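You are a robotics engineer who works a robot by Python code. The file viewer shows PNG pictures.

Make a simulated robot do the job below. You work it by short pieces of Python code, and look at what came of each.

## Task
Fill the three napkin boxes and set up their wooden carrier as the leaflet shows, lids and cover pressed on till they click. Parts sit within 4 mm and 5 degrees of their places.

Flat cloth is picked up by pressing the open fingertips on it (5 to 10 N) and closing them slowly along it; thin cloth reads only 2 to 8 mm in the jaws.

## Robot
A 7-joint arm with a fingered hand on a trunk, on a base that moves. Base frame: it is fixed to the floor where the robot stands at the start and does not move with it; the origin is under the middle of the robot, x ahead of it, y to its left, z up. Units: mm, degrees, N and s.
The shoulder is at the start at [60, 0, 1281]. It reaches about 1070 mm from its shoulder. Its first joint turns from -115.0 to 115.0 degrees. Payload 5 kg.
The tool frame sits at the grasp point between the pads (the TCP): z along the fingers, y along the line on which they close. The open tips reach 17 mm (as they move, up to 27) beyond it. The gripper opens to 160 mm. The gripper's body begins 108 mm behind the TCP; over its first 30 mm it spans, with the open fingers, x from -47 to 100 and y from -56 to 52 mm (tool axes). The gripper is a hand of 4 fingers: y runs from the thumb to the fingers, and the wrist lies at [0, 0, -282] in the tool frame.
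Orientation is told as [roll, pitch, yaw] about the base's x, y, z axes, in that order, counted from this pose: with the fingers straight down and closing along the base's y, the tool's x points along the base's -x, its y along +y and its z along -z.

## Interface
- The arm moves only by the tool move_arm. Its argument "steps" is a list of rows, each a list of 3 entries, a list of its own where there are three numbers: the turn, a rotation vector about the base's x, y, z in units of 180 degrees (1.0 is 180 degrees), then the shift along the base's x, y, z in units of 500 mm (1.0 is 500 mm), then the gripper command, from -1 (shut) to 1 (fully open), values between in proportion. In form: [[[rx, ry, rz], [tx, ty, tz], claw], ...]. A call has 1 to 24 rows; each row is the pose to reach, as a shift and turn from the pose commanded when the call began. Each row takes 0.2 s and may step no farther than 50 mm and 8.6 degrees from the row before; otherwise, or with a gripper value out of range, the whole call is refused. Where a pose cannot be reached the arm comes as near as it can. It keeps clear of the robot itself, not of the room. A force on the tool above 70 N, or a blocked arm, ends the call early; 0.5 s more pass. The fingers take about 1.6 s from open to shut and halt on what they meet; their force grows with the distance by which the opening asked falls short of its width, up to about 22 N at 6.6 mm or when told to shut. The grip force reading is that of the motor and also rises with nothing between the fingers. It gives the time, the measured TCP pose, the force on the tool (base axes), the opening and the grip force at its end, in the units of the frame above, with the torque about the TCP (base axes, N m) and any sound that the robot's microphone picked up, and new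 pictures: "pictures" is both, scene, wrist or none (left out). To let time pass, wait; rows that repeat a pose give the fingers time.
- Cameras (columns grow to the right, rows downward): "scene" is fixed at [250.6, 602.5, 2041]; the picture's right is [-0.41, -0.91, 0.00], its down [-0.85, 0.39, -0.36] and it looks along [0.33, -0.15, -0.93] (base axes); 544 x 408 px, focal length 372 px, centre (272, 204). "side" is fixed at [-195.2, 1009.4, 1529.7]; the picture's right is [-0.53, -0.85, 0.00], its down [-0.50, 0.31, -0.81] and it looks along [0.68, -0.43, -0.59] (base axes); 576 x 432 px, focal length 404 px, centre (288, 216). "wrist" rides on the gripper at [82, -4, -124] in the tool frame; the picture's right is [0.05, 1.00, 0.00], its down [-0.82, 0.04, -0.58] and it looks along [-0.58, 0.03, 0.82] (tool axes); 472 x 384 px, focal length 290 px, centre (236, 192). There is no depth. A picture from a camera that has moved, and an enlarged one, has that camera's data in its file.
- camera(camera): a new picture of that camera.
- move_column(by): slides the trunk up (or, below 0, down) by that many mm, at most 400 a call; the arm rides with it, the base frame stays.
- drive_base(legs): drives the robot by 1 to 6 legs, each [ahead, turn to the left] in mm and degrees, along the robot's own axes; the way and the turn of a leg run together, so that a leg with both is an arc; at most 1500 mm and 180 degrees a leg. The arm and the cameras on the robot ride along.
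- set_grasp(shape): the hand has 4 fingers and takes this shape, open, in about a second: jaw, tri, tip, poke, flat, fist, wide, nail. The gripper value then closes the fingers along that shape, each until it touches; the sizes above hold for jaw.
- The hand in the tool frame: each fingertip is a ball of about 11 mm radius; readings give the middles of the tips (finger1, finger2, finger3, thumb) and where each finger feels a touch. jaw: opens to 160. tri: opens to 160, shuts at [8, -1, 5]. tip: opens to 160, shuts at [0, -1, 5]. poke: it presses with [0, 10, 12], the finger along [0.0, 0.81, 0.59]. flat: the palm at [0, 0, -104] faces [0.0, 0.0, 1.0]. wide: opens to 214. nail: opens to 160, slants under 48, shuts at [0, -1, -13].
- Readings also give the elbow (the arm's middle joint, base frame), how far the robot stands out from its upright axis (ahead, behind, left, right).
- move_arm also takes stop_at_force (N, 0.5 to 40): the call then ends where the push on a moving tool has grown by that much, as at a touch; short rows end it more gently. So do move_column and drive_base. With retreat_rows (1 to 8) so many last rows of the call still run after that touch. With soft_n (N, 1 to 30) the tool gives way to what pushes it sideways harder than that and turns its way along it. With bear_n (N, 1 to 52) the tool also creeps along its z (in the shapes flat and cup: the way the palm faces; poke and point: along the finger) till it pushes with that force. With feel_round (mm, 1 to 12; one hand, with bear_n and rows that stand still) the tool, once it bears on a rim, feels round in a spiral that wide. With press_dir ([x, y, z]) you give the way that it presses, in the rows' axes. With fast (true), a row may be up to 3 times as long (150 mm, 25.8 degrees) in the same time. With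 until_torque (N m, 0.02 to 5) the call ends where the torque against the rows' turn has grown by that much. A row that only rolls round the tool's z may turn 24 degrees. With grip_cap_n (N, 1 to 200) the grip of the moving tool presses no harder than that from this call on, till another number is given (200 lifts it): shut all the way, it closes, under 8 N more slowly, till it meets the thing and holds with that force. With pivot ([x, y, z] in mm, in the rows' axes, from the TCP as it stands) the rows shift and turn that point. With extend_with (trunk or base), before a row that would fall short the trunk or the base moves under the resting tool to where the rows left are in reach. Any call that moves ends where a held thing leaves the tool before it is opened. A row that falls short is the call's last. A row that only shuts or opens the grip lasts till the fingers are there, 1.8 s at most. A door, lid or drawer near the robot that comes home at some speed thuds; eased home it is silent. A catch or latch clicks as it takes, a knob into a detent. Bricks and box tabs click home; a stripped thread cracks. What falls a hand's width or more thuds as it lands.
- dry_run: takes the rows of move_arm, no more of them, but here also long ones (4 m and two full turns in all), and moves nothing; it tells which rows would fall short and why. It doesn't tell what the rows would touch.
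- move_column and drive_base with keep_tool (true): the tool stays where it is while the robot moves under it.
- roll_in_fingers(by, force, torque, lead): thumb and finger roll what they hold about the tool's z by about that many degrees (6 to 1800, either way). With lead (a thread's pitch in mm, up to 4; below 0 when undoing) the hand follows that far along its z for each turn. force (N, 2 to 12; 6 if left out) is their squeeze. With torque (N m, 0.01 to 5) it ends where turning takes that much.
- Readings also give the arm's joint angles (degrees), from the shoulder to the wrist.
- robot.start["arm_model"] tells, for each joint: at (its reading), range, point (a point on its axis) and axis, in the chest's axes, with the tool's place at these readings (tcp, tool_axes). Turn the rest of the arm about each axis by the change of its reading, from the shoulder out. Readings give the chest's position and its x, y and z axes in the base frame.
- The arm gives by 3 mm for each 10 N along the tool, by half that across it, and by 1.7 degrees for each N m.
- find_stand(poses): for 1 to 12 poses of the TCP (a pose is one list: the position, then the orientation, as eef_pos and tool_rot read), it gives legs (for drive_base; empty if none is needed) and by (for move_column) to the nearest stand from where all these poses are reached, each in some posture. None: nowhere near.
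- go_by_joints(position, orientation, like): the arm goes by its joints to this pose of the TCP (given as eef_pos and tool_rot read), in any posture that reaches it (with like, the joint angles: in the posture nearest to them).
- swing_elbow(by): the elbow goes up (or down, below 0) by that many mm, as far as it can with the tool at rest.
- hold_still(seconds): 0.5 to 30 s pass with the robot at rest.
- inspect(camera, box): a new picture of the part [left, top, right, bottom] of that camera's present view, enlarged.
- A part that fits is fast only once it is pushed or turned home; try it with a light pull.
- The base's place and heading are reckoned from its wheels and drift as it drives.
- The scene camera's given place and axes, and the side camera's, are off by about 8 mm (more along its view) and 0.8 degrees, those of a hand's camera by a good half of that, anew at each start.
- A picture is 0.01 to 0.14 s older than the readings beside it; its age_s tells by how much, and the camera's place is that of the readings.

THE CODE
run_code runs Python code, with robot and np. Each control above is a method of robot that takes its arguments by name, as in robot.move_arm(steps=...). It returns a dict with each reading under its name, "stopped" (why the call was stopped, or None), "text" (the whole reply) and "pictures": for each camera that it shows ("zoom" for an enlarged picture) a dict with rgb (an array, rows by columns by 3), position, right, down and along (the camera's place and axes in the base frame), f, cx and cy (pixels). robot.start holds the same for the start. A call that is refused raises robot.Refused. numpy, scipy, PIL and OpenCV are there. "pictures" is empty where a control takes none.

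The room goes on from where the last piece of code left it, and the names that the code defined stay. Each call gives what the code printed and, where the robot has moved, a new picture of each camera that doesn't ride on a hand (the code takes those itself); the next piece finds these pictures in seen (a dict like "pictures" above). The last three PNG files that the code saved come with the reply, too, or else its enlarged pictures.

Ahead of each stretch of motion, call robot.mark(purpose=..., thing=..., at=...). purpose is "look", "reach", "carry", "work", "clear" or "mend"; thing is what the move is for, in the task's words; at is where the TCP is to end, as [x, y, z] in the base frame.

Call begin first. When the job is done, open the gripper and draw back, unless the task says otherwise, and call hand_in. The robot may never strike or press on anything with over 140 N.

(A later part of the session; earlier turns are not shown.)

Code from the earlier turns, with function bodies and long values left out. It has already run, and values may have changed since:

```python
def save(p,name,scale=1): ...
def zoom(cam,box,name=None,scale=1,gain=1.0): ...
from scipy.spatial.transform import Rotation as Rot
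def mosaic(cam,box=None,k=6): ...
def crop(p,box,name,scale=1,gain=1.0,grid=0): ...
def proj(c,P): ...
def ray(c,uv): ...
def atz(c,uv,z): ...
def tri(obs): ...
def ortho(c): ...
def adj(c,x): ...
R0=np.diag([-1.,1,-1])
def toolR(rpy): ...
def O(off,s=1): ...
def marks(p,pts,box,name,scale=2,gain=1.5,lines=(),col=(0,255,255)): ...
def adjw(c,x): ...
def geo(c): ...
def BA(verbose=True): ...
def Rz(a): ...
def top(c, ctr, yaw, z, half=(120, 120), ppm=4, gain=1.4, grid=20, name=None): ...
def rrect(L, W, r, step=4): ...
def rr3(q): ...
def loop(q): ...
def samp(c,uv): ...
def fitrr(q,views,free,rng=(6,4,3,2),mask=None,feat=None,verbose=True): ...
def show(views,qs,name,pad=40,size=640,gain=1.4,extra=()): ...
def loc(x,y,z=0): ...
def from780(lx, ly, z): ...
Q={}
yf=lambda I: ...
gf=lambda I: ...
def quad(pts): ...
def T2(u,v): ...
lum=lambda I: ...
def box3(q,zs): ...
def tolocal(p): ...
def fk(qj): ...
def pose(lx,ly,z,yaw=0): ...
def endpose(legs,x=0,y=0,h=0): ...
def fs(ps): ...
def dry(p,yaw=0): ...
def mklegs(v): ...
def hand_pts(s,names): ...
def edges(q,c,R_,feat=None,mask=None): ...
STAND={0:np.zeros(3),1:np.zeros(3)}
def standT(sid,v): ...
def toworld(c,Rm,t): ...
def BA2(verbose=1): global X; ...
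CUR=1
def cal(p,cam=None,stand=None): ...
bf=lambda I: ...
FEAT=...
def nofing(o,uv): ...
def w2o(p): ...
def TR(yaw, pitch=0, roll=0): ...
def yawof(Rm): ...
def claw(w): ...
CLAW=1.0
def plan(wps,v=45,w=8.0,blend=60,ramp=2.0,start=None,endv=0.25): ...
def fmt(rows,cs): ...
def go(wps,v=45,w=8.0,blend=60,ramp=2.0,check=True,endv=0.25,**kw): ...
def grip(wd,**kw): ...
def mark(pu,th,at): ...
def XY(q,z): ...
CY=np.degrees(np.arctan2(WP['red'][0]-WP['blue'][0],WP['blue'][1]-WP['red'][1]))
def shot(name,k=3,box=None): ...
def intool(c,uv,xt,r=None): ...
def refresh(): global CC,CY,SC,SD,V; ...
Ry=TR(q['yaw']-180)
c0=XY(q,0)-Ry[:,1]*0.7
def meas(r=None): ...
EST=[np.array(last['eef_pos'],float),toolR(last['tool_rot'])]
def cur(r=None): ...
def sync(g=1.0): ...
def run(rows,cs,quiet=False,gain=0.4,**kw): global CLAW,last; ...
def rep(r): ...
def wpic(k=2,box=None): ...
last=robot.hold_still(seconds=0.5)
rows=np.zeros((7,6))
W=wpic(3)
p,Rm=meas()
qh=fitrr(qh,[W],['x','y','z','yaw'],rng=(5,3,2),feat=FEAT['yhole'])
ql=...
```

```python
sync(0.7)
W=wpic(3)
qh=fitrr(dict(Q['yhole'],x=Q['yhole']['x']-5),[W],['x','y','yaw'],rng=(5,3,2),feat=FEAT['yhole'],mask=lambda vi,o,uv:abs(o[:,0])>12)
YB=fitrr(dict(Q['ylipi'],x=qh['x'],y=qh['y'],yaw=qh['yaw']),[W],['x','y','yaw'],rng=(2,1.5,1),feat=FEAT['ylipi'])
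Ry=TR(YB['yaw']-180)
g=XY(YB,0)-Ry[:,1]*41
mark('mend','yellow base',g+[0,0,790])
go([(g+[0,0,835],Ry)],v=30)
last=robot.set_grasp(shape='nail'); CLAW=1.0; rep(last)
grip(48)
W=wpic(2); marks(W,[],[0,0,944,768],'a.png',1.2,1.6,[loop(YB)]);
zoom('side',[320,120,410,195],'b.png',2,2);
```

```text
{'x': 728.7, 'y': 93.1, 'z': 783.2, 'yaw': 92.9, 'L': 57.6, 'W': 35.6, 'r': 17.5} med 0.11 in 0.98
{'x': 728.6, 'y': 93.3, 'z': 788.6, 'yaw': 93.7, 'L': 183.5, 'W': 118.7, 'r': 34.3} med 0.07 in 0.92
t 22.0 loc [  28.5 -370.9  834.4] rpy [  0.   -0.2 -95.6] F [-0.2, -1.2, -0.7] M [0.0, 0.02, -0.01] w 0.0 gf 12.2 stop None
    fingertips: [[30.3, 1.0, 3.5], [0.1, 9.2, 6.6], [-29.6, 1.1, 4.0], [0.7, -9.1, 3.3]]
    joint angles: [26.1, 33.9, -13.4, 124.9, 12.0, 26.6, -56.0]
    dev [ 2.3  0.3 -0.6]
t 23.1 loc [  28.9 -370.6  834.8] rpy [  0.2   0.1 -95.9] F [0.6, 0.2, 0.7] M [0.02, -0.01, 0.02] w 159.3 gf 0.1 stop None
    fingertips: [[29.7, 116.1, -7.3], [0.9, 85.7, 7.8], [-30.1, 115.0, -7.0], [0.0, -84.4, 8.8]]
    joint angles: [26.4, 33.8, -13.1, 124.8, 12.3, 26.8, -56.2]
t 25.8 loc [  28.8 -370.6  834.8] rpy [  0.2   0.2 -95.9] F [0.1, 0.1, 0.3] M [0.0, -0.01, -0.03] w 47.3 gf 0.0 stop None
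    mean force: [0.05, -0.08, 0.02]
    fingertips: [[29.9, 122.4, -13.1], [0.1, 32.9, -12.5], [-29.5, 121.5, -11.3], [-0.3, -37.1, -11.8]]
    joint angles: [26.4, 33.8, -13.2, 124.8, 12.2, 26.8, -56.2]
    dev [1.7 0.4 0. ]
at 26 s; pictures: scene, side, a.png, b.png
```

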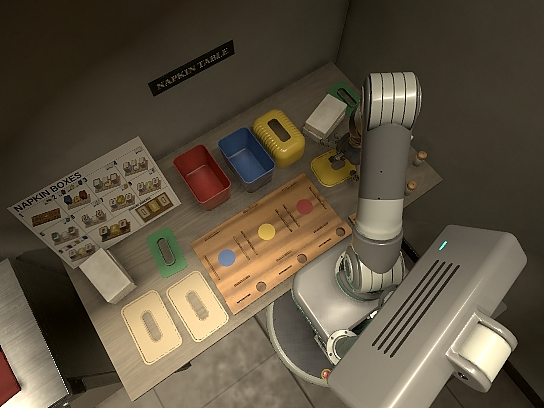

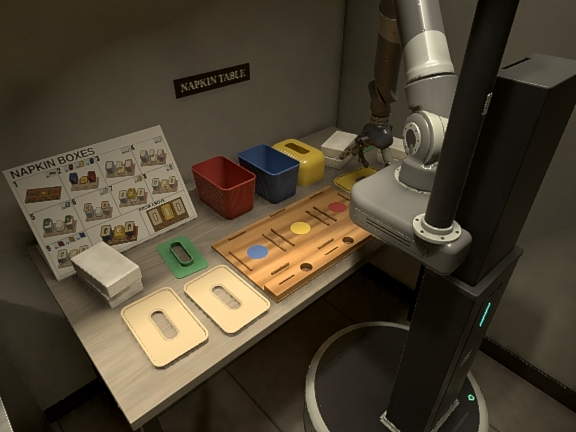

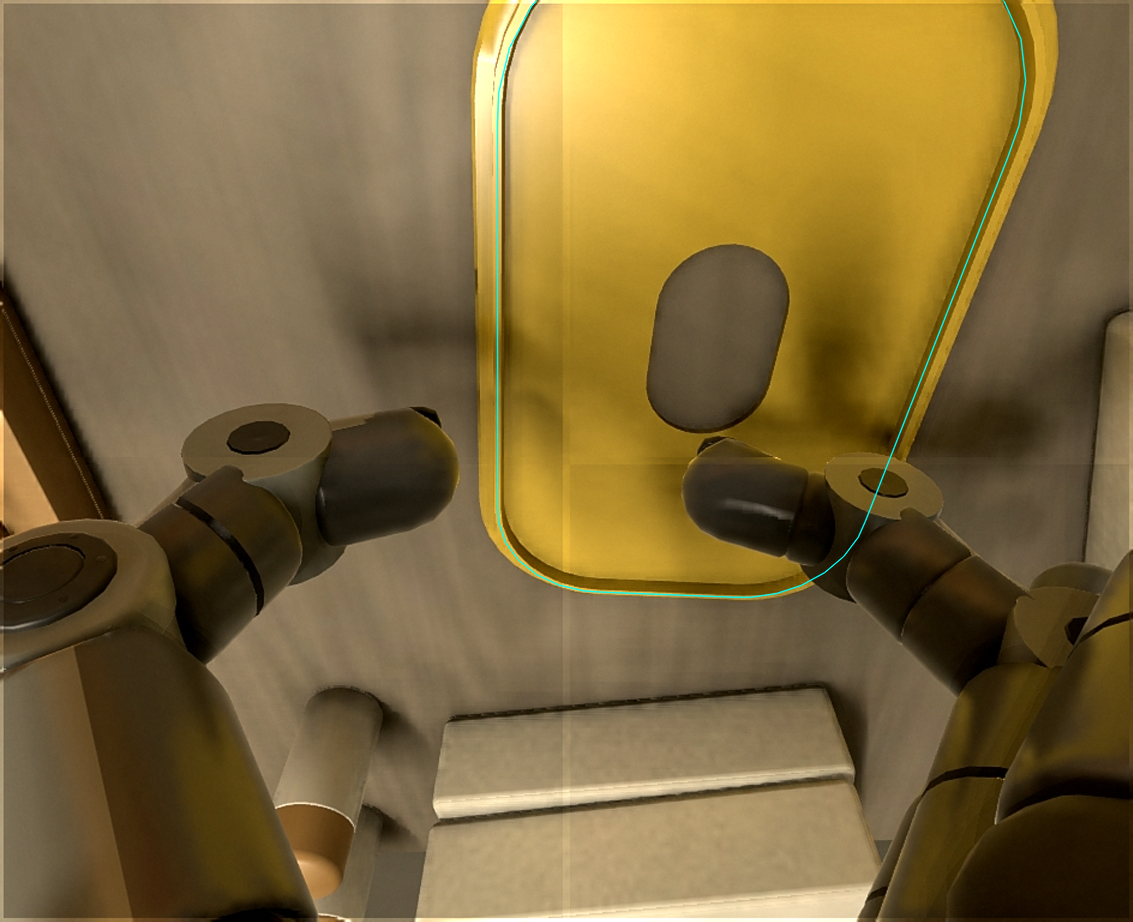

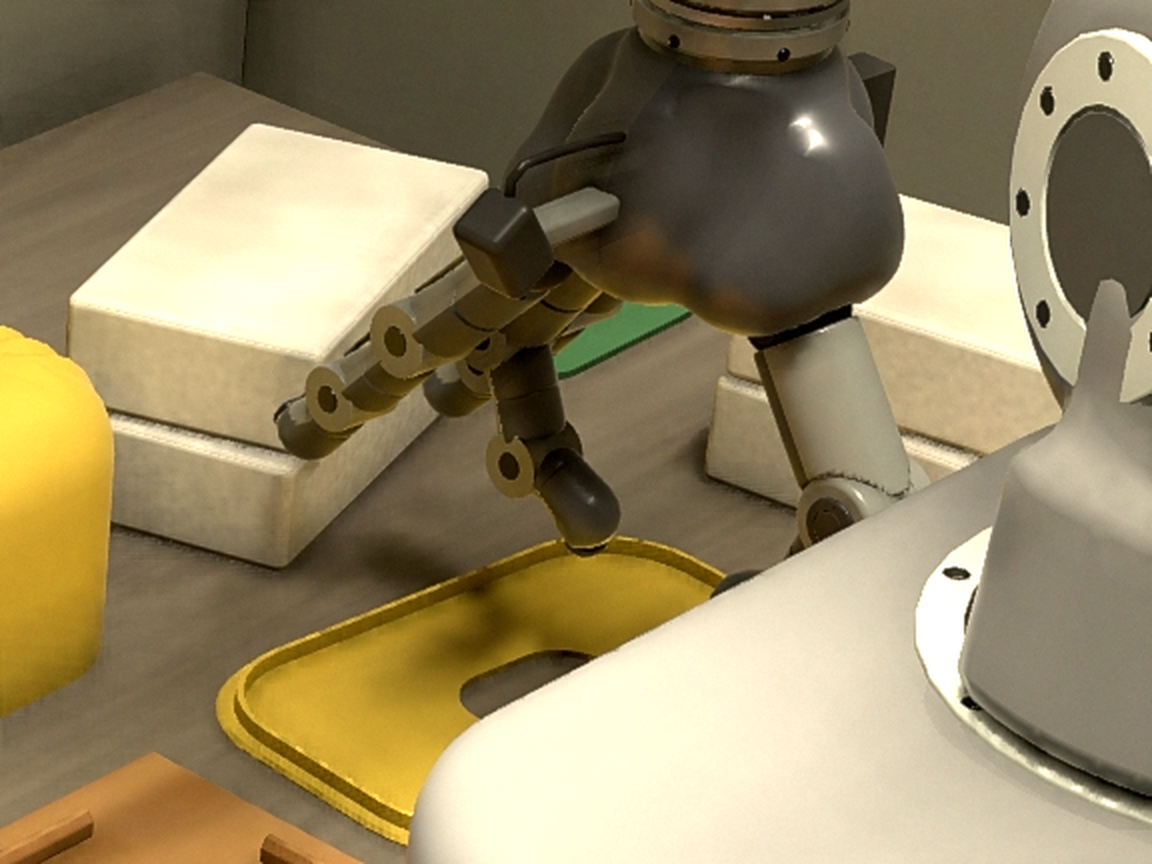

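```python
g=XY(YB,0)-Ry[:,1]*40.3
mark('mend','yellow base',g+[0,0,782])
go([(g+[0,0,792],Ry)],v=25)
go([(g+[0,0,776],Ry)],v=3,stop_at_force=3,ramp=0.5)
zoom('wrist',[130,130,370,260],'a.png',2,2);
```

```text
t 27.0 loc [  26.5 -370.4  792.7] rpy [  0.1   0.2 -95.9] F [0.7, 0.4, -0.2] M [0.0, 0.02, 0.0] w 48.8 gf 0.1 stop None
    fingertips: [[30.0, 124.3, -15.0], [0.0, 34.5, -12.0], [-30.1, 124.7, -15.1], [0.1, -36.8, -14.5]]
    joint angles: [29.4, 39.8, -9.8, 123.8, 15.6, 20.8, -56.5]
    dev [-0.4  0.8  0.7]
t 28.9 loc [  27.7 -372.1  777.9] rpy [  0.2   0.1 -95.9] F [-0.6, 1.0, 1.7] M [0.01, 0.0, 0.0] w 48.9 gf 0.0 stop stopped in row 7: the force on the tool changed by as much as was asked; the commanded pose now lies on the row's line, as far along as the tool got
    fingertips: [[30.0, 124.3, -15.0], [0.0, 34.5, -12.0], [-30.1, 124.7, -15.1], [0.1, -36.8, -14.5]]
    touch: [-, [-0.9, 28.6, -1.8], -, -]
    joint angles: [30.3, 41.6, -8.8, 123.2, 16.4, 19.1, -56.4]
    dev [ 0.8 -0.9  0. ]
at 29 s; pictures: scene, side, a.png
```

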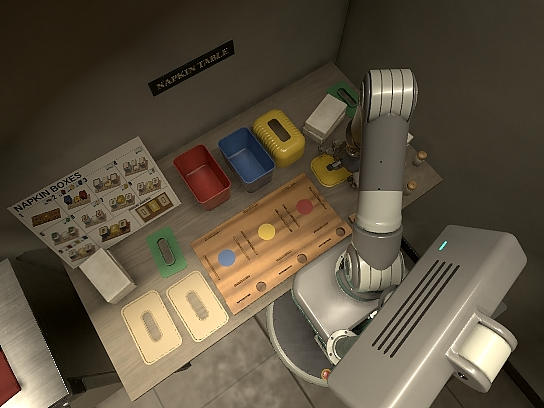

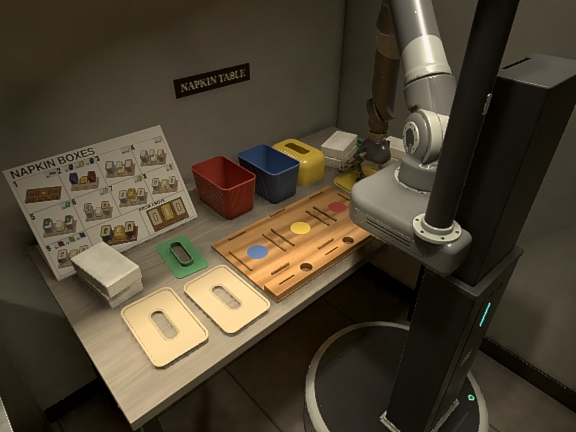

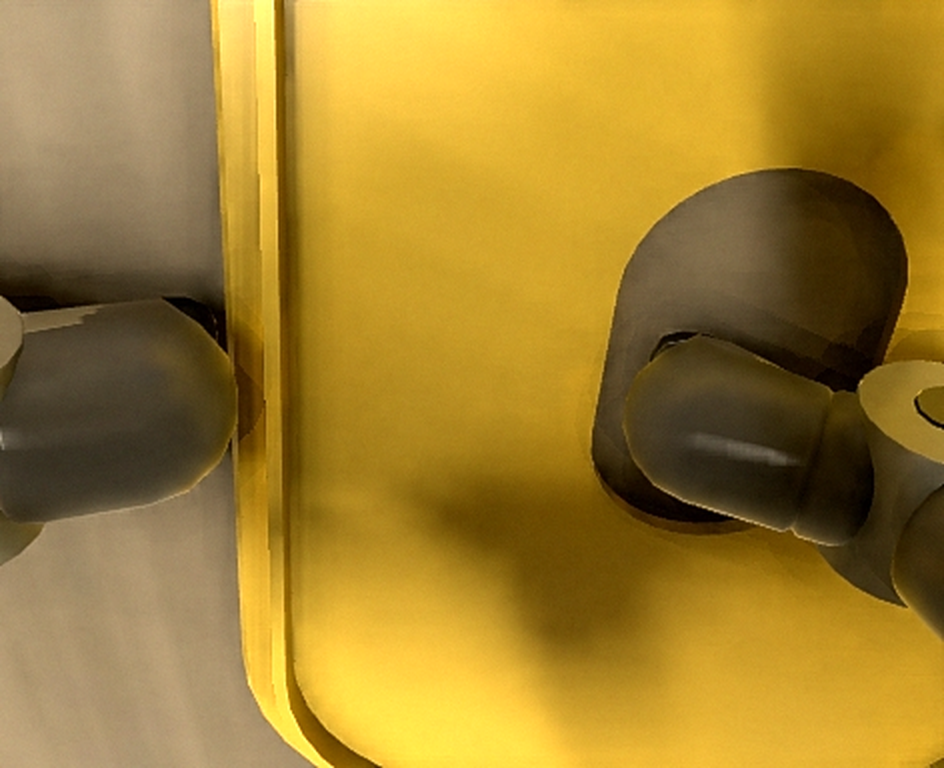

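```python
run(np.zeros((4,6)),[-1]*4,grip_cap_n=6,bear_n=3)
zoom('wrist',[130,130,370,260],'a.png',2,2);
```

```text
t 30.6 loc [  28.1 -370.8  780.6] rpy [  1.   -0.1 -95.9] F [1.9, 0.5, 4.1] M [0.04, -0.5, -0.01] w 37.5 gf 6.1 stop None
    mean force: [1.15, -0.11, 3.31]
    fingertips: [[30.4, 113.9, -5.8], [0.0, 29.2, -11.2], [-30.1, 114.4, -5.6], [-0.1, -34.3, -12.9]]
    touch: [[29.8, 110.0, 0.2], [-0.3, 23.7, -1.2], [-30.7, 110.8, 1.2], [1.1, -26.0, -1.1]]
    joint angles: [31.4, 41.1, -7.8, 123.7, 17.0, 18.0, -56.9]
    dev [0.9 0.8 2.7]
at 31 s; pictures: scene, side, a.png
```

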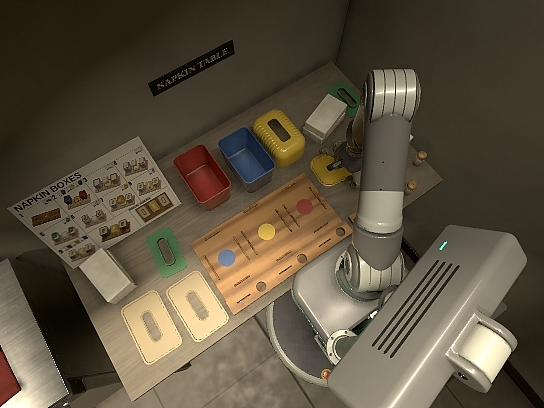

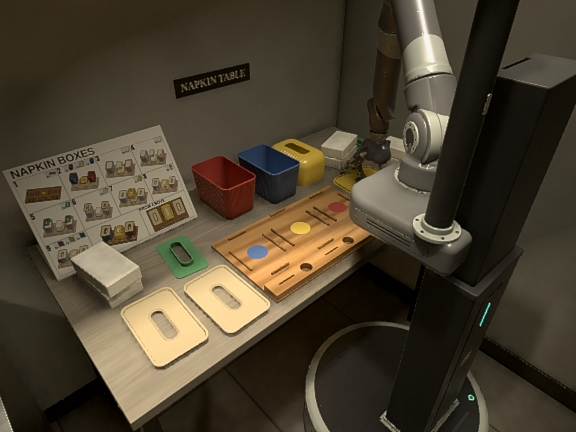

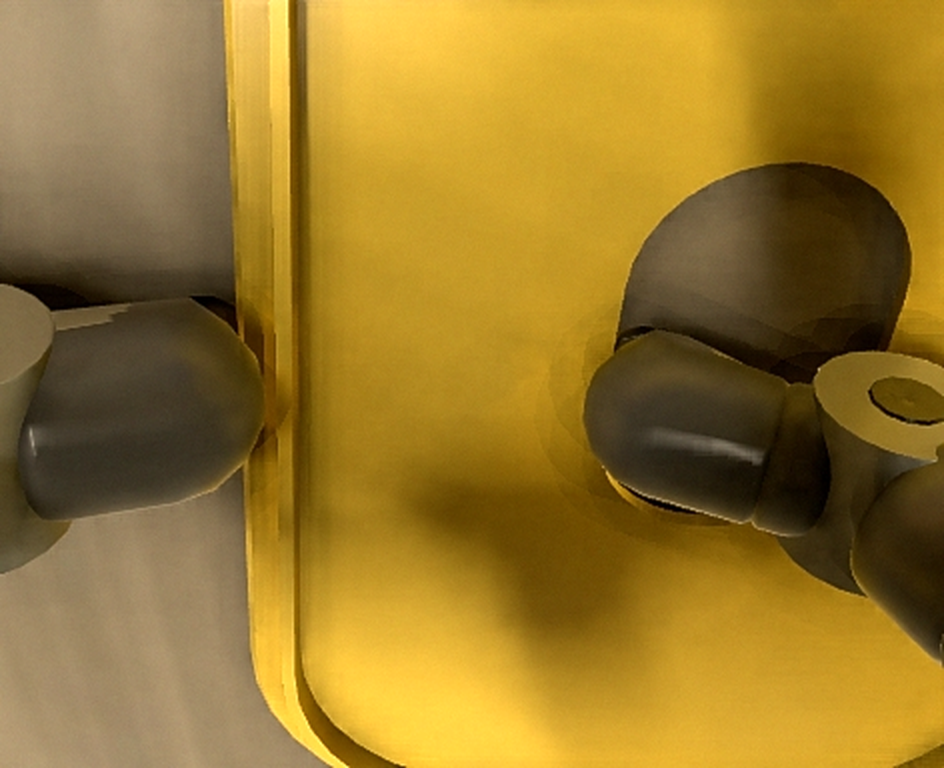

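```python
EST[1]=standT(CUR,STAND[CUR])[0].T@Ry
mark('carry','yellow base',loc(0,-40,800))
rows=np.zeros((8,6)); rows[:,2]=[1.5,4,8,14,21,28,33,35]
run(rows,[-1]*8)
zoom('side',[320,140,400,200],'b.png',2,2)
save(robot.camera(camera='wrist')['pictures']['wrist'],'a.png',2)
```

```text
t 31.9 loc [  30.1 -371.1  792.5] rpy [  1.8   0.  -95.9] F [-1.4, 0.2, 8.1] M [0.07, -0.92, 0.01] w 30.1 gf 5.9 stop stopped in row 5: the held thing left the tool; the commanded pose is now the measured one
    fingertips: [[30.2, 104.9, 0.1], [-0.4, 21.7, -13.6], [-29.5, 104.3, -1.0], [-0.3, -30.3, -12.9]]
    touch: [[30.1, 103.5, 7.7], -, [-30.3, 103.6, 7.6], [-1.2, -21.1, -1.9]]
    joint angles: [31.8, 39.1, -7.6, 124.7, 16.7, 18.4, -57.2]
    dev [ 2.  -0.3  0. ]
at 33 s; pictures: scene, side, b.png, a.png
```

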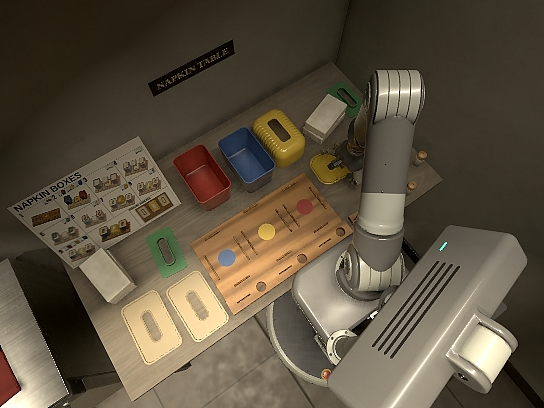

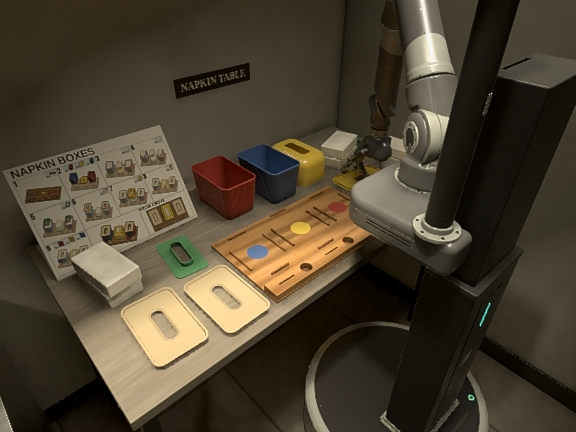

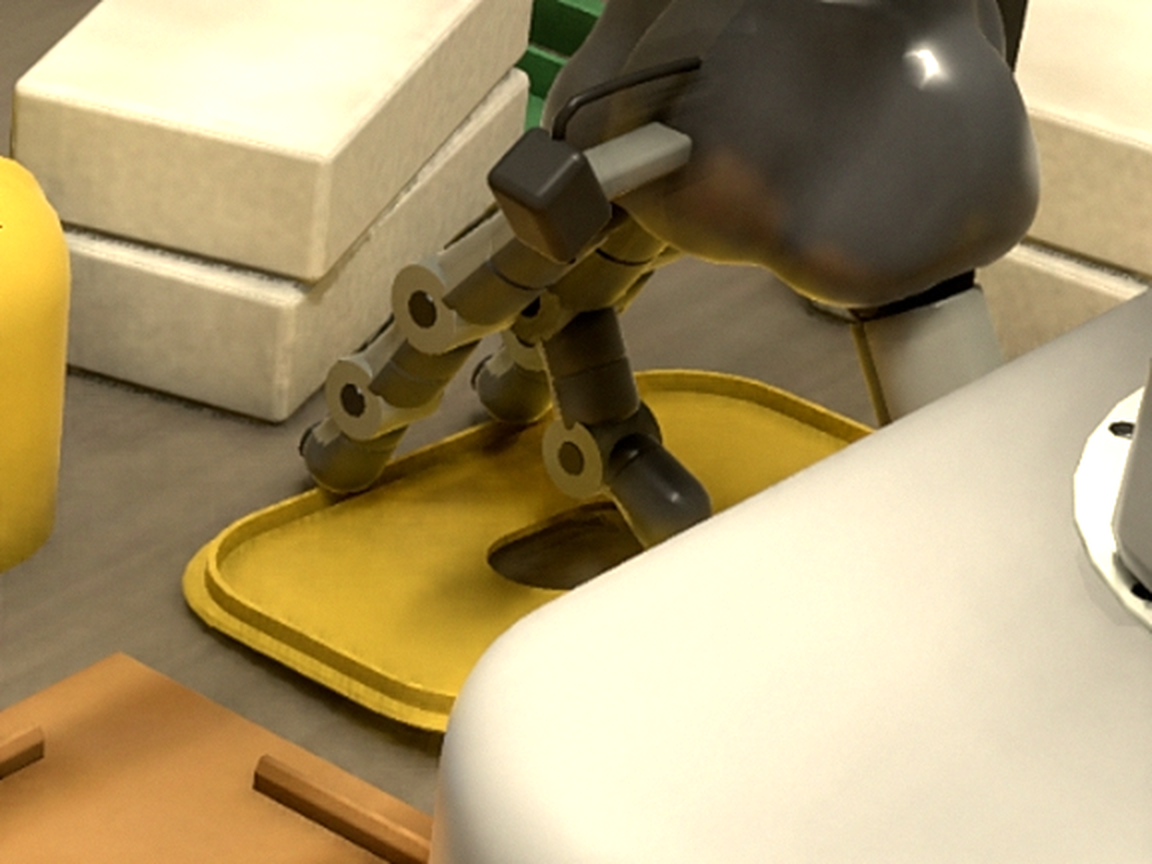

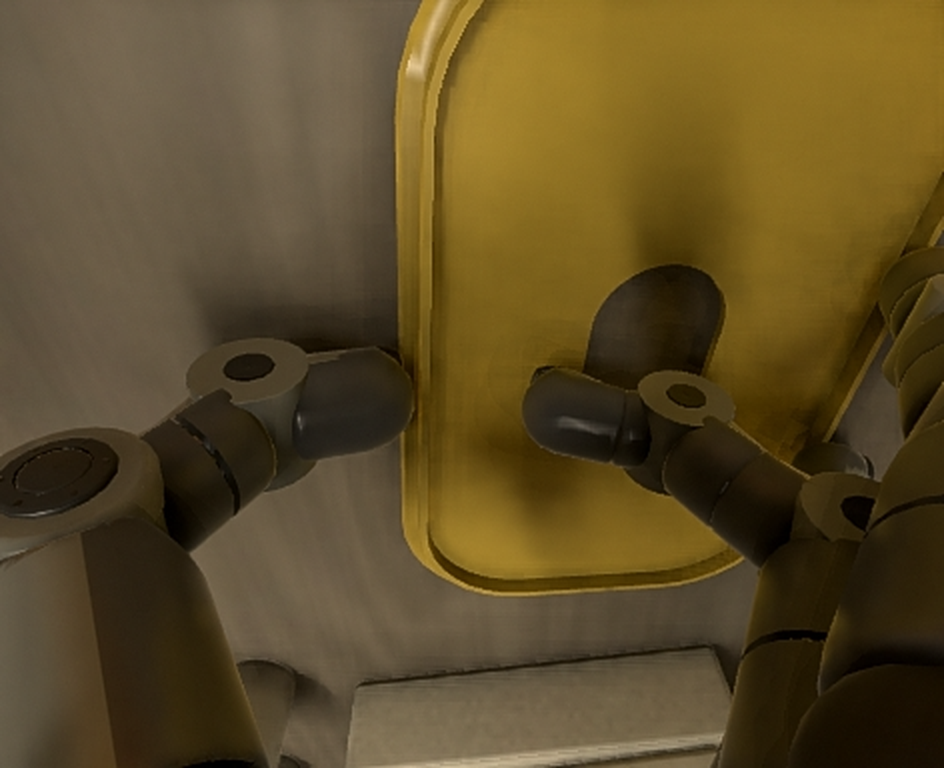

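```python
sync(1.0); EST[1]=standT(CUR,STAND[CUR])[0].T@Ry
mark('mend','yellow base',XY(YB,790)+Ry[:,1]*-40)
rows=np.zeros((5,6)); rows[:,2]=[-1,-3,-6,-8,-8]
run(rows,[claw(36),claw(36),claw(36),claw(48),claw(48)])
save(robot.camera(camera='wrist')['pictures']['wrist'],'a.png',2)
```

```text
t 35.0 loc [  28.  -369.7  780.9] rpy [  0.8   0.1 -95.8] F [-0.8, -0.3, 1.4] M [0.04, -0.14, 0.0] w 48.5 gf 0.0 stop None
    fingertips: [[29.8, 124.3, -13.5], [0.1, 34.3, -12.6], [-30.0, 125.1, -14.6], [0.1, -36.4, -14.2]]
    touch: [[29.3, 126.0, -4.5], [-3.2, 27.7, -1.3], -, -]
    joint angles: [31.1, 41.0, -8.1, 123.7, 16.5, 18.7, -56.6]
    dev [-2.1  1.5 -3.6]
at 35 s; pictures: scene, side, a.png
```

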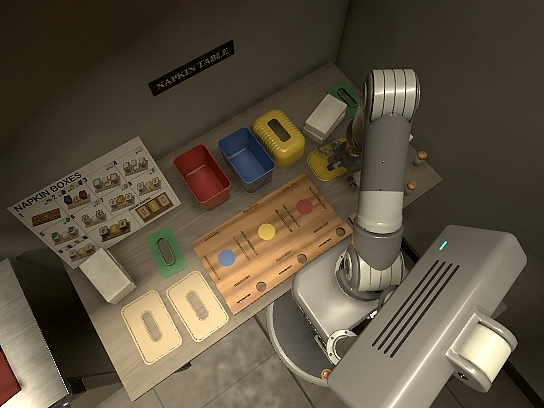

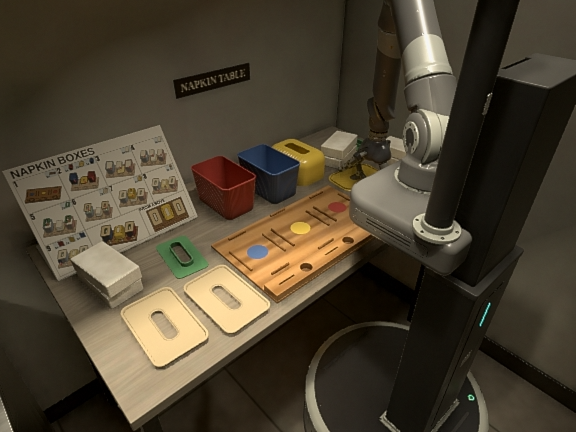

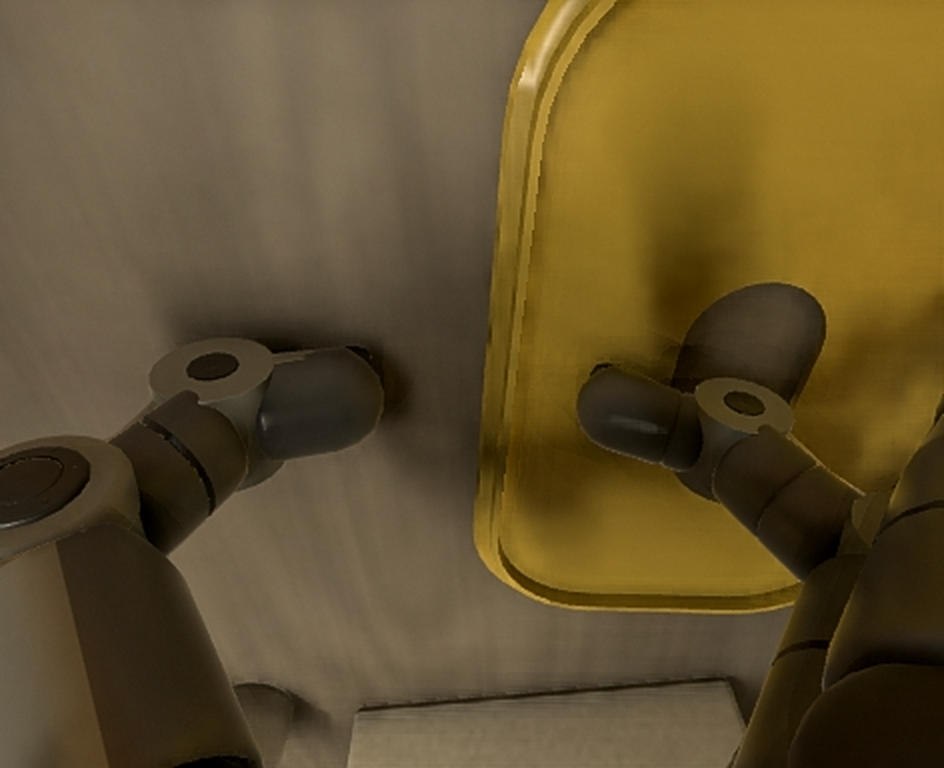

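```python
sync(1.0)
W=wpic(3)
qh=fitrr(dict(qh,x=qh['x']+22,yaw=qh['yaw']),[W],['x','y','yaw'],rng=(6,4,3,2),feat=FEAT['yhole'],mask=lambda vi,o,uv:uv[:,1]<550)
YB=fitrr(dict(YB,x=qh['x'],y=qh['y'],yaw=YB['yaw']),[W],['x','y','yaw'],rng=(4,2,1.5,1),feat=FEAT['ylipi'])
marks(W,[],[0,0,1416,1152],'a.png',0.7,1.4,[loop(qh),loop(YB)]); print(tolocal(XY(YB,0)))
```

```text
{'x': 755.7, 'y': 96.7, 'z': 783.2, 'yaw': 91.1, 'L': 57.6, 'W': 35.6, 'r': 17.5} med 0.03 in 1.0
{'x': 755.8, 'y': 96.5, 'z': 788.6, 'yaw': 93.9, 'L': 183.5, 'W': 118.7, 'r': 34.3} med 0.03 in 0.98
[  94.28586043 -376.99013342    0.        ]
at 35 s; pictures: a.png
```

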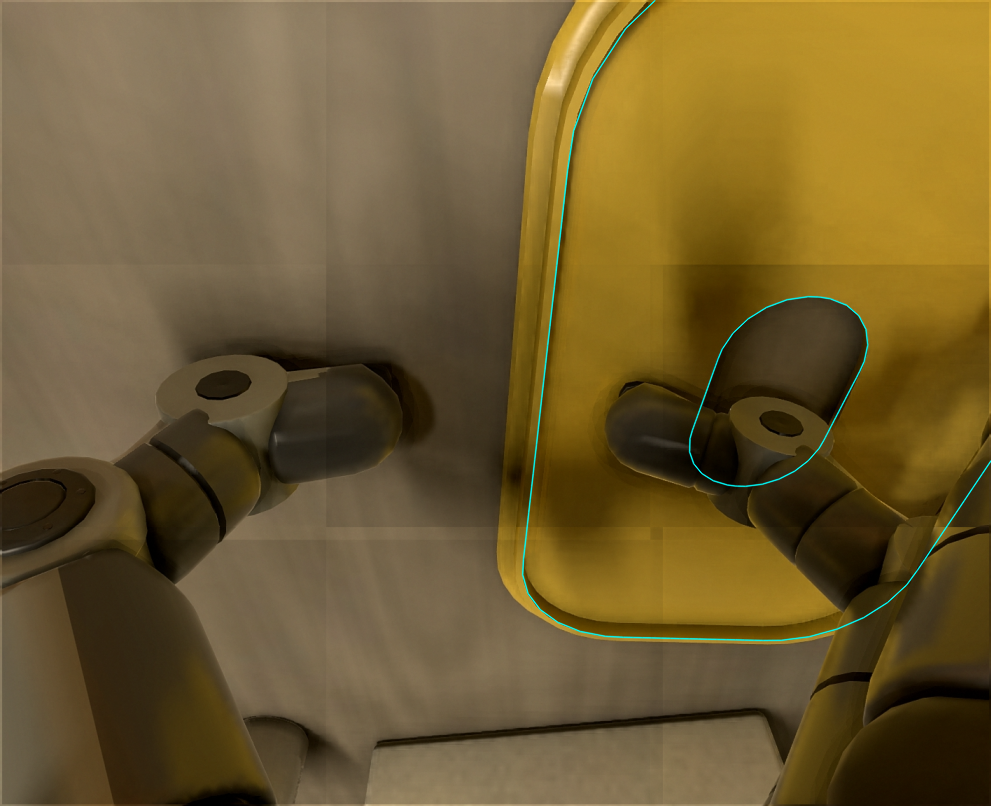

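```python
p,Rm=cur(); y0=YB['yaw']-180
Ry2=TR(y0-180); g=XY(YB,0)+Ry2[:,1]*42
print(tolocal(g))
mark('mend','yellow base',g+[0,0,780])
a=np.r_[p[:2],0]
go([(a+[0,0,875],TR(y0)),((a+g)/2+[0,0,890],TR(y0-95))],blend=25,endv=0.9)
go([(g+[0,0,880],TR(y0-172)),(g+[0,0,800],Ry2)],blend=25,ramp=1.2)
W=wpic(3)
YB=fitrr(YB,[W],['x','y','yaw'],rng=(3,2,1.5,1),feat=FEAT['ylipi'])
marks(W,[],[0,0,1416,1152],'a.png',0.7,1.4,[loop(dict(qh,x=YB['x'],y=YB['y'],yaw=YB['yaw'])),loop(YB)]); print(tolocal(XY(YB,0)))
```

```text
[  52.50183575 -372.73627853    0.        ]
t 38.5 loc [  41.  -372.9  889.4] rpy [ -0.4   0.2 169.3] F [0.1, 0.4, 0.6] M [-0.01, 0.01, 0.0] w 48.5 gf 0.0 stop None
    fingertips: [[29.5, 123.2, -13.2], [0.1, 34.3, -12.6], [-30.0, 125.1, -14.6], [0.1, -36.4, -14.2]]
    joint angles: [1.6, 33.6, -41.6, 123.3, 27.7, 42.8, 18.6]
    dev [ 0.8 -1.7 -0.6]
t 41.5 loc [  53.6 -373.5  801.3] rpy [-0.5 -0.2 84. ] F [0.5, -0.9, 0.2] M [0.0, 0.02, 0.02] w 48.5 gf 0.0 stop None
    fingertips: [[29.5, 123.2, -13.2], [0.1, 34.3, -12.6], [-30.0, 125.1, -14.6], [0.1, -36.4, -14.2]]
    joint angles: [-6.6, 55.2, -50.6, 120.5, 57.9, 49.6, 79.9]
    dev [ 1.1 -0.7  1.3]
{'x': 758.1, 'y': 96.1, 'z': 788.6, 'yaw': 93.8, 'L': 183.5, 'W': 118.7, 'r': 34.3} med 0.17 in 0.96
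[  96.50037018 -377.79335932    0.        ]
at 41 s; pictures: scene, side, a.png
```

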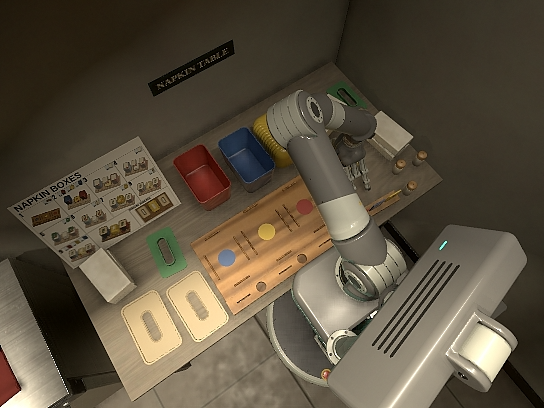

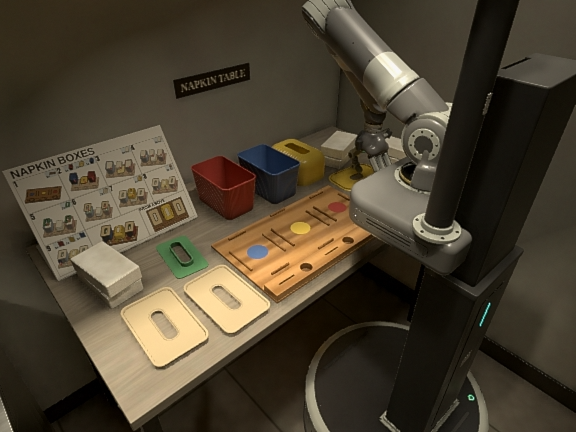

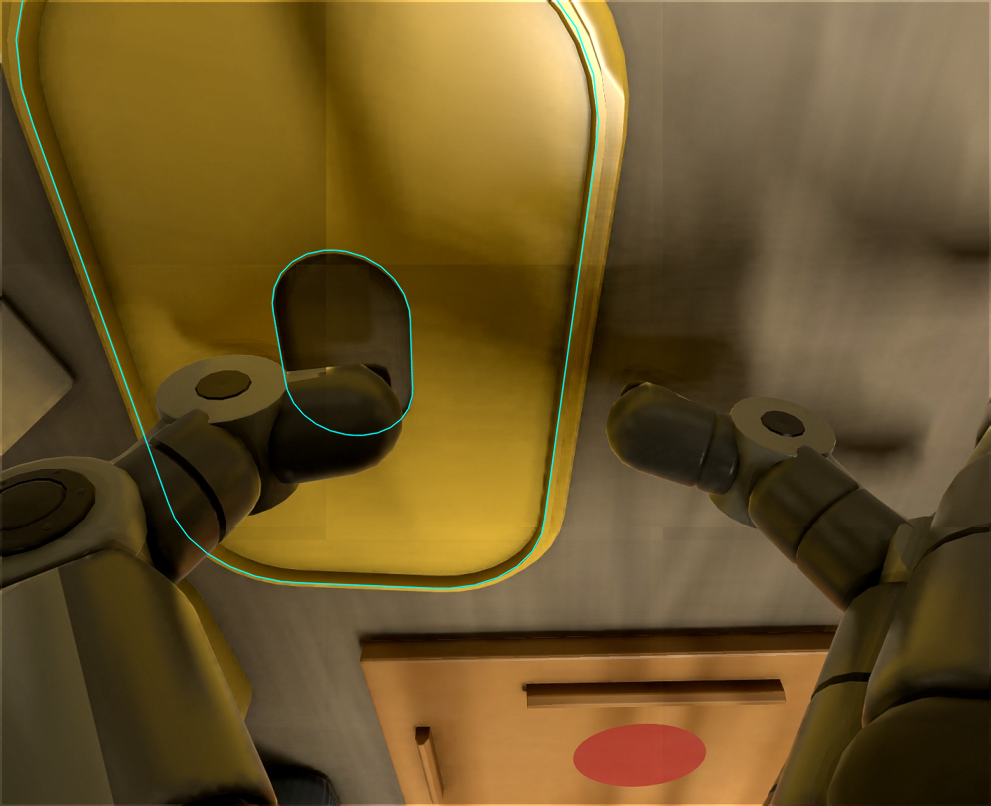

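```python
sync(0.6)
g=XY(YB,0)+Ry2[:,1]*42
go([(g+[0,0,787],Ry2),(g+[0,0,775],Ry2)],v=4,stop_at_force=3,ramp=0.5,blend=3)
```

```text
t 43.6 loc [  54.5 -373.3  779.2] rpy [ 0.2  0.  84. ] F [0.7, 0.1, 1.1] M [-0.04, 0.02, 0.01] w 48.5 gf 0.0 stop stopped in row 8: the force on the tool changed by as much as was asked; the commanded pose now lies on the row's line, as far along as the tool got
    fingertips: [[29.5, 123.2, -13.2], [0.1, 34.3, -12.6], [-30.0, 125.1, -14.6], [-0.6, -37.1, -14.1]]
    touch: [-, [0.3, 28.7, -1.5], -, -]
    joint angles: [-5.6, 58.0, -48.7, 119.1, 60.2, 48.5, 79.7]
    dev [-0.3  0.2 -0. ]
at 44 s; pictures: scene, side
```

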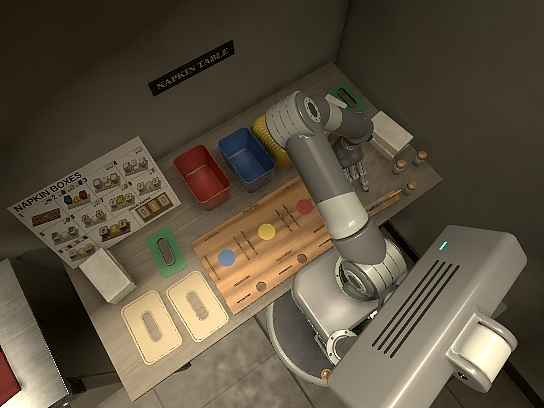

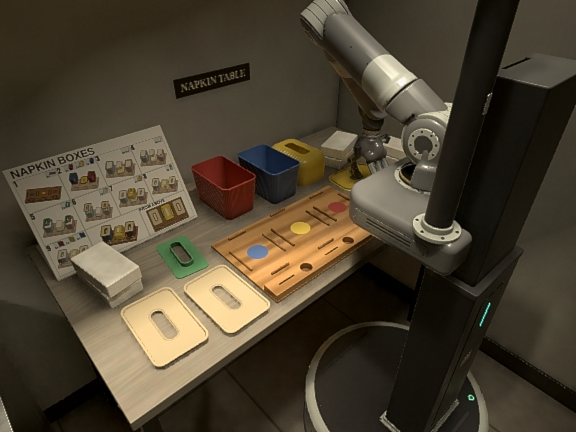

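```python
rows=np.zeros((6,6)); rows[:,2]=-1.2
run(rows,[claw(48),claw(48)]+[claw(33)]*4,grip_cap_n=7)
zoom('wrist',[130,130,370,260],'a.png',2,2.5);
```

```text
t 45.2 loc [  52.5 -373.5  779.8] rpy [ 1.   0.1 84. ] F [-2.7, 0.7, 7.2] M [-0.11, 0.84, -0.05] w 39.6 gf 6.6 stop None
    mean force: [-0.56, -0.12, 4.13]
    fingertips: [[29.5, 115.0, -7.4], [0.6, 31.4, -12.3], [-29.5, 115.8, -7.0], [0.0, -32.9, -13.7]]
    touch: [[29.8, 115.5, 2.2], [-0.5, 24.3, -1.2], [-30.3, 115.6, 2.1], [1.8, -24.2, -1.8]]
    joint angles: [-6.0, 58.3, -49.1, 118.8, 58.9, 49.1, 80.6]
    dev [-2.1 -0.   1.8]
at 45 s; pictures: scene, side, a.png
```

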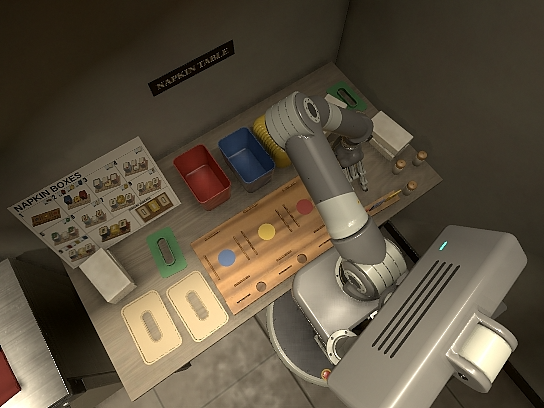

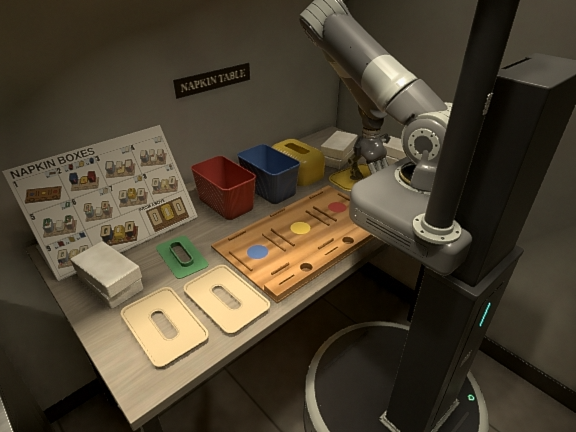

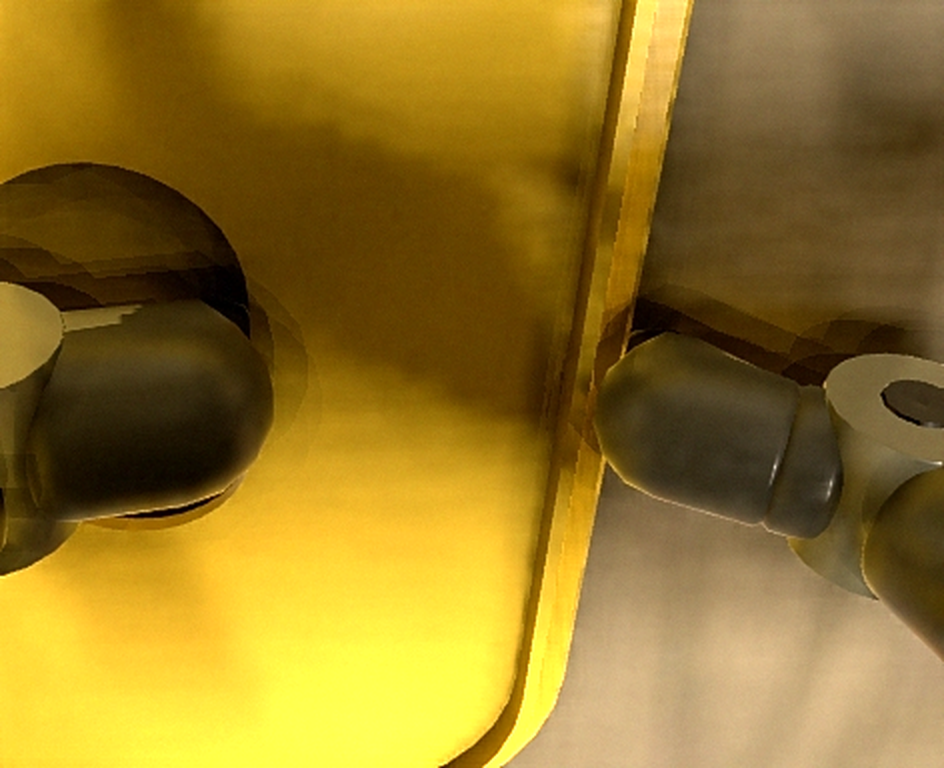

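```python
mark('carry','yellow base',loc(0,-42,795))
rows=np.zeros((8,6)); rows[:,2]=[1.5,4,8,14,21,28,34,38]
run(rows,[claw(33)]*8)
zoom('side',[320,140,400,200],'b.png',2,2)
save(robot.camera(camera='wrist')['pictures']['wrist'],'a.png',2)
```

```text
t 47.2 loc [  54.  -372.8  816. ] rpy [ 0.2 -0.1 84.2] F [0.5, -0.3, 0.7] M [-0.01, 0.03, 0.04] w 39.1 gf 6.8 stop None
    fingertips: [[29.7, 104.2, 1.2], [0.6, 31.4, -12.3], [-30.3, 100.3, 3.4], [-0.1, -31.9, -14.5]]
    touch: [-, [-1.1, 24.8, -1.7], -, [2.8, -23.9, -1.5]]
    joint angles: [-8.2, 54.0, -52.5, 120.5, 54.5, 51.0, 82.1]
    dev [-0.6  0.6 -0. ]
at 47 s; pictures: scene, side, b.png, a.png
```

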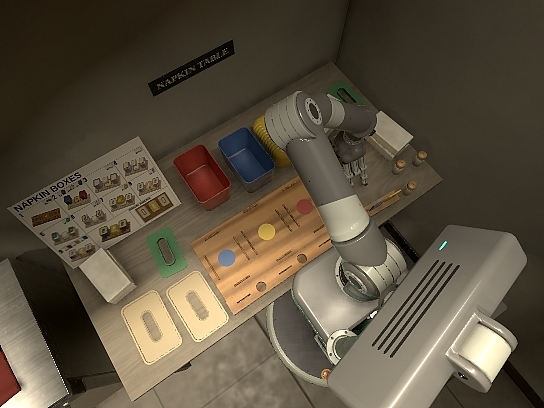

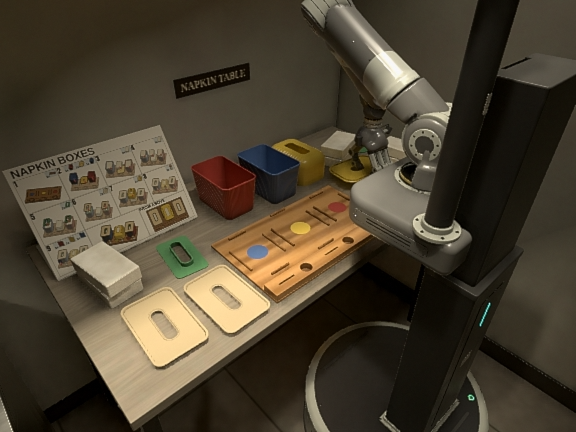

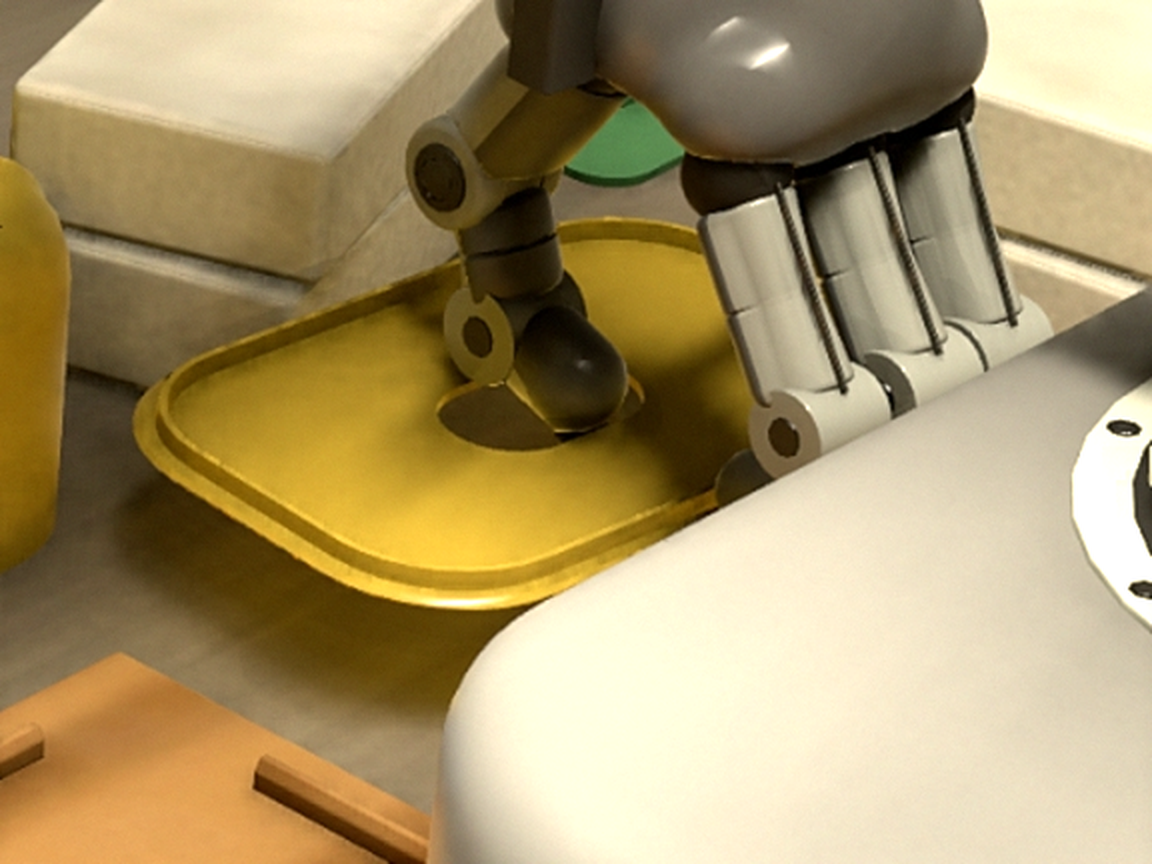

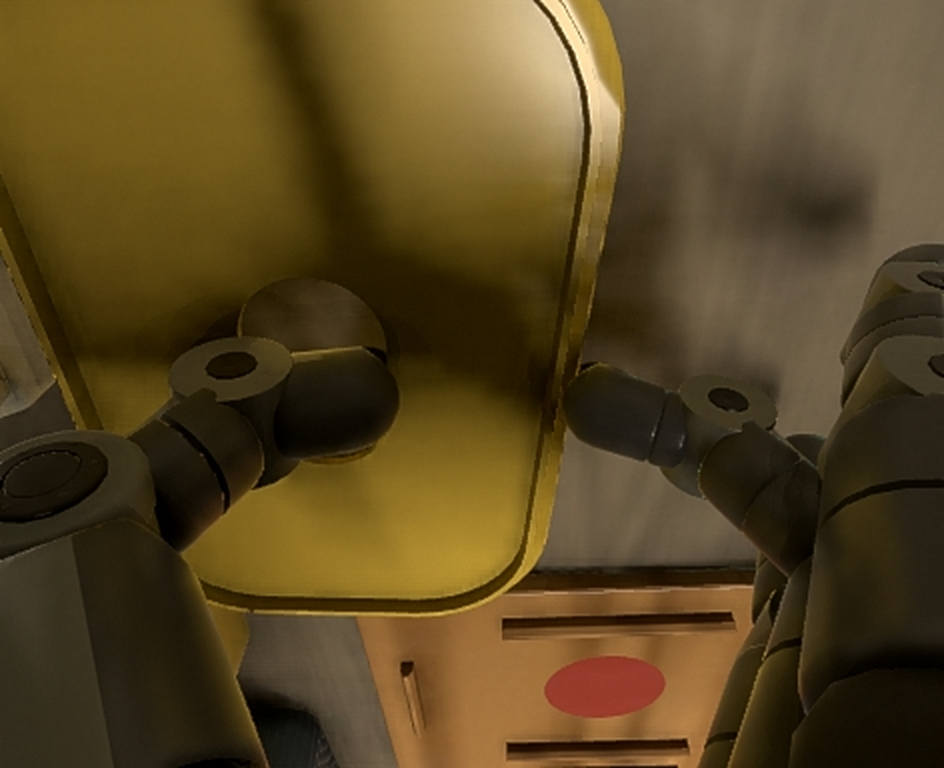

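```python
def basepose(lx,ly,z,yawl):
    Rm=TR(CY+yawl); return (loc(lx,ly,z)+Rm[:,1]*42,Rm)
go([basepose(70,-330,845,92),basepose(10,-170,850,145),basepose(0,0,845,180),basepose(0,0,822,180)],v=40,w=7.5,blend=[60,60,15])
W=cal(robot.camera(camera='wrist')['pictures']['wrist'],'wrist')
p,Rm=meas(); c=p-Rm[:,1]*42
ql=dict(YB,x=c[0],y=c[1],z=p[2]+8,yaw=CY,rx=0,ry=0)
marks(W,[],[0,0,472,384],'a.png',2,1.6,[loop(ql)]);
```

```text
t 50.9 loc [ -1.3 -42.2 822.5] rpy [ 0.000e+00 -1.000e-01  1.799e+02] F [-0.7, -0.1, 0.7] M [-0.01, 0.01, -0.02] w 38.9 gf 6.9 stop None
    fingertips: [[29.7, 104.2, 1.2], [0.4, 30.4, -11.4], [-30.3, 100.3, 3.4], [-0.1, -31.9, -14.5]]
    touch: [-, [-1.0, 24.2, -2.5], -, [1.2, -23.9, -2.4]]
    joint angles: [-37.5, 31.0, -26.5, 143.7, 54.7, 17.9, 41.2]
    dev [-1.3 -0.2  0.5]
at 51 s; pictures: scene, side, a.png
```

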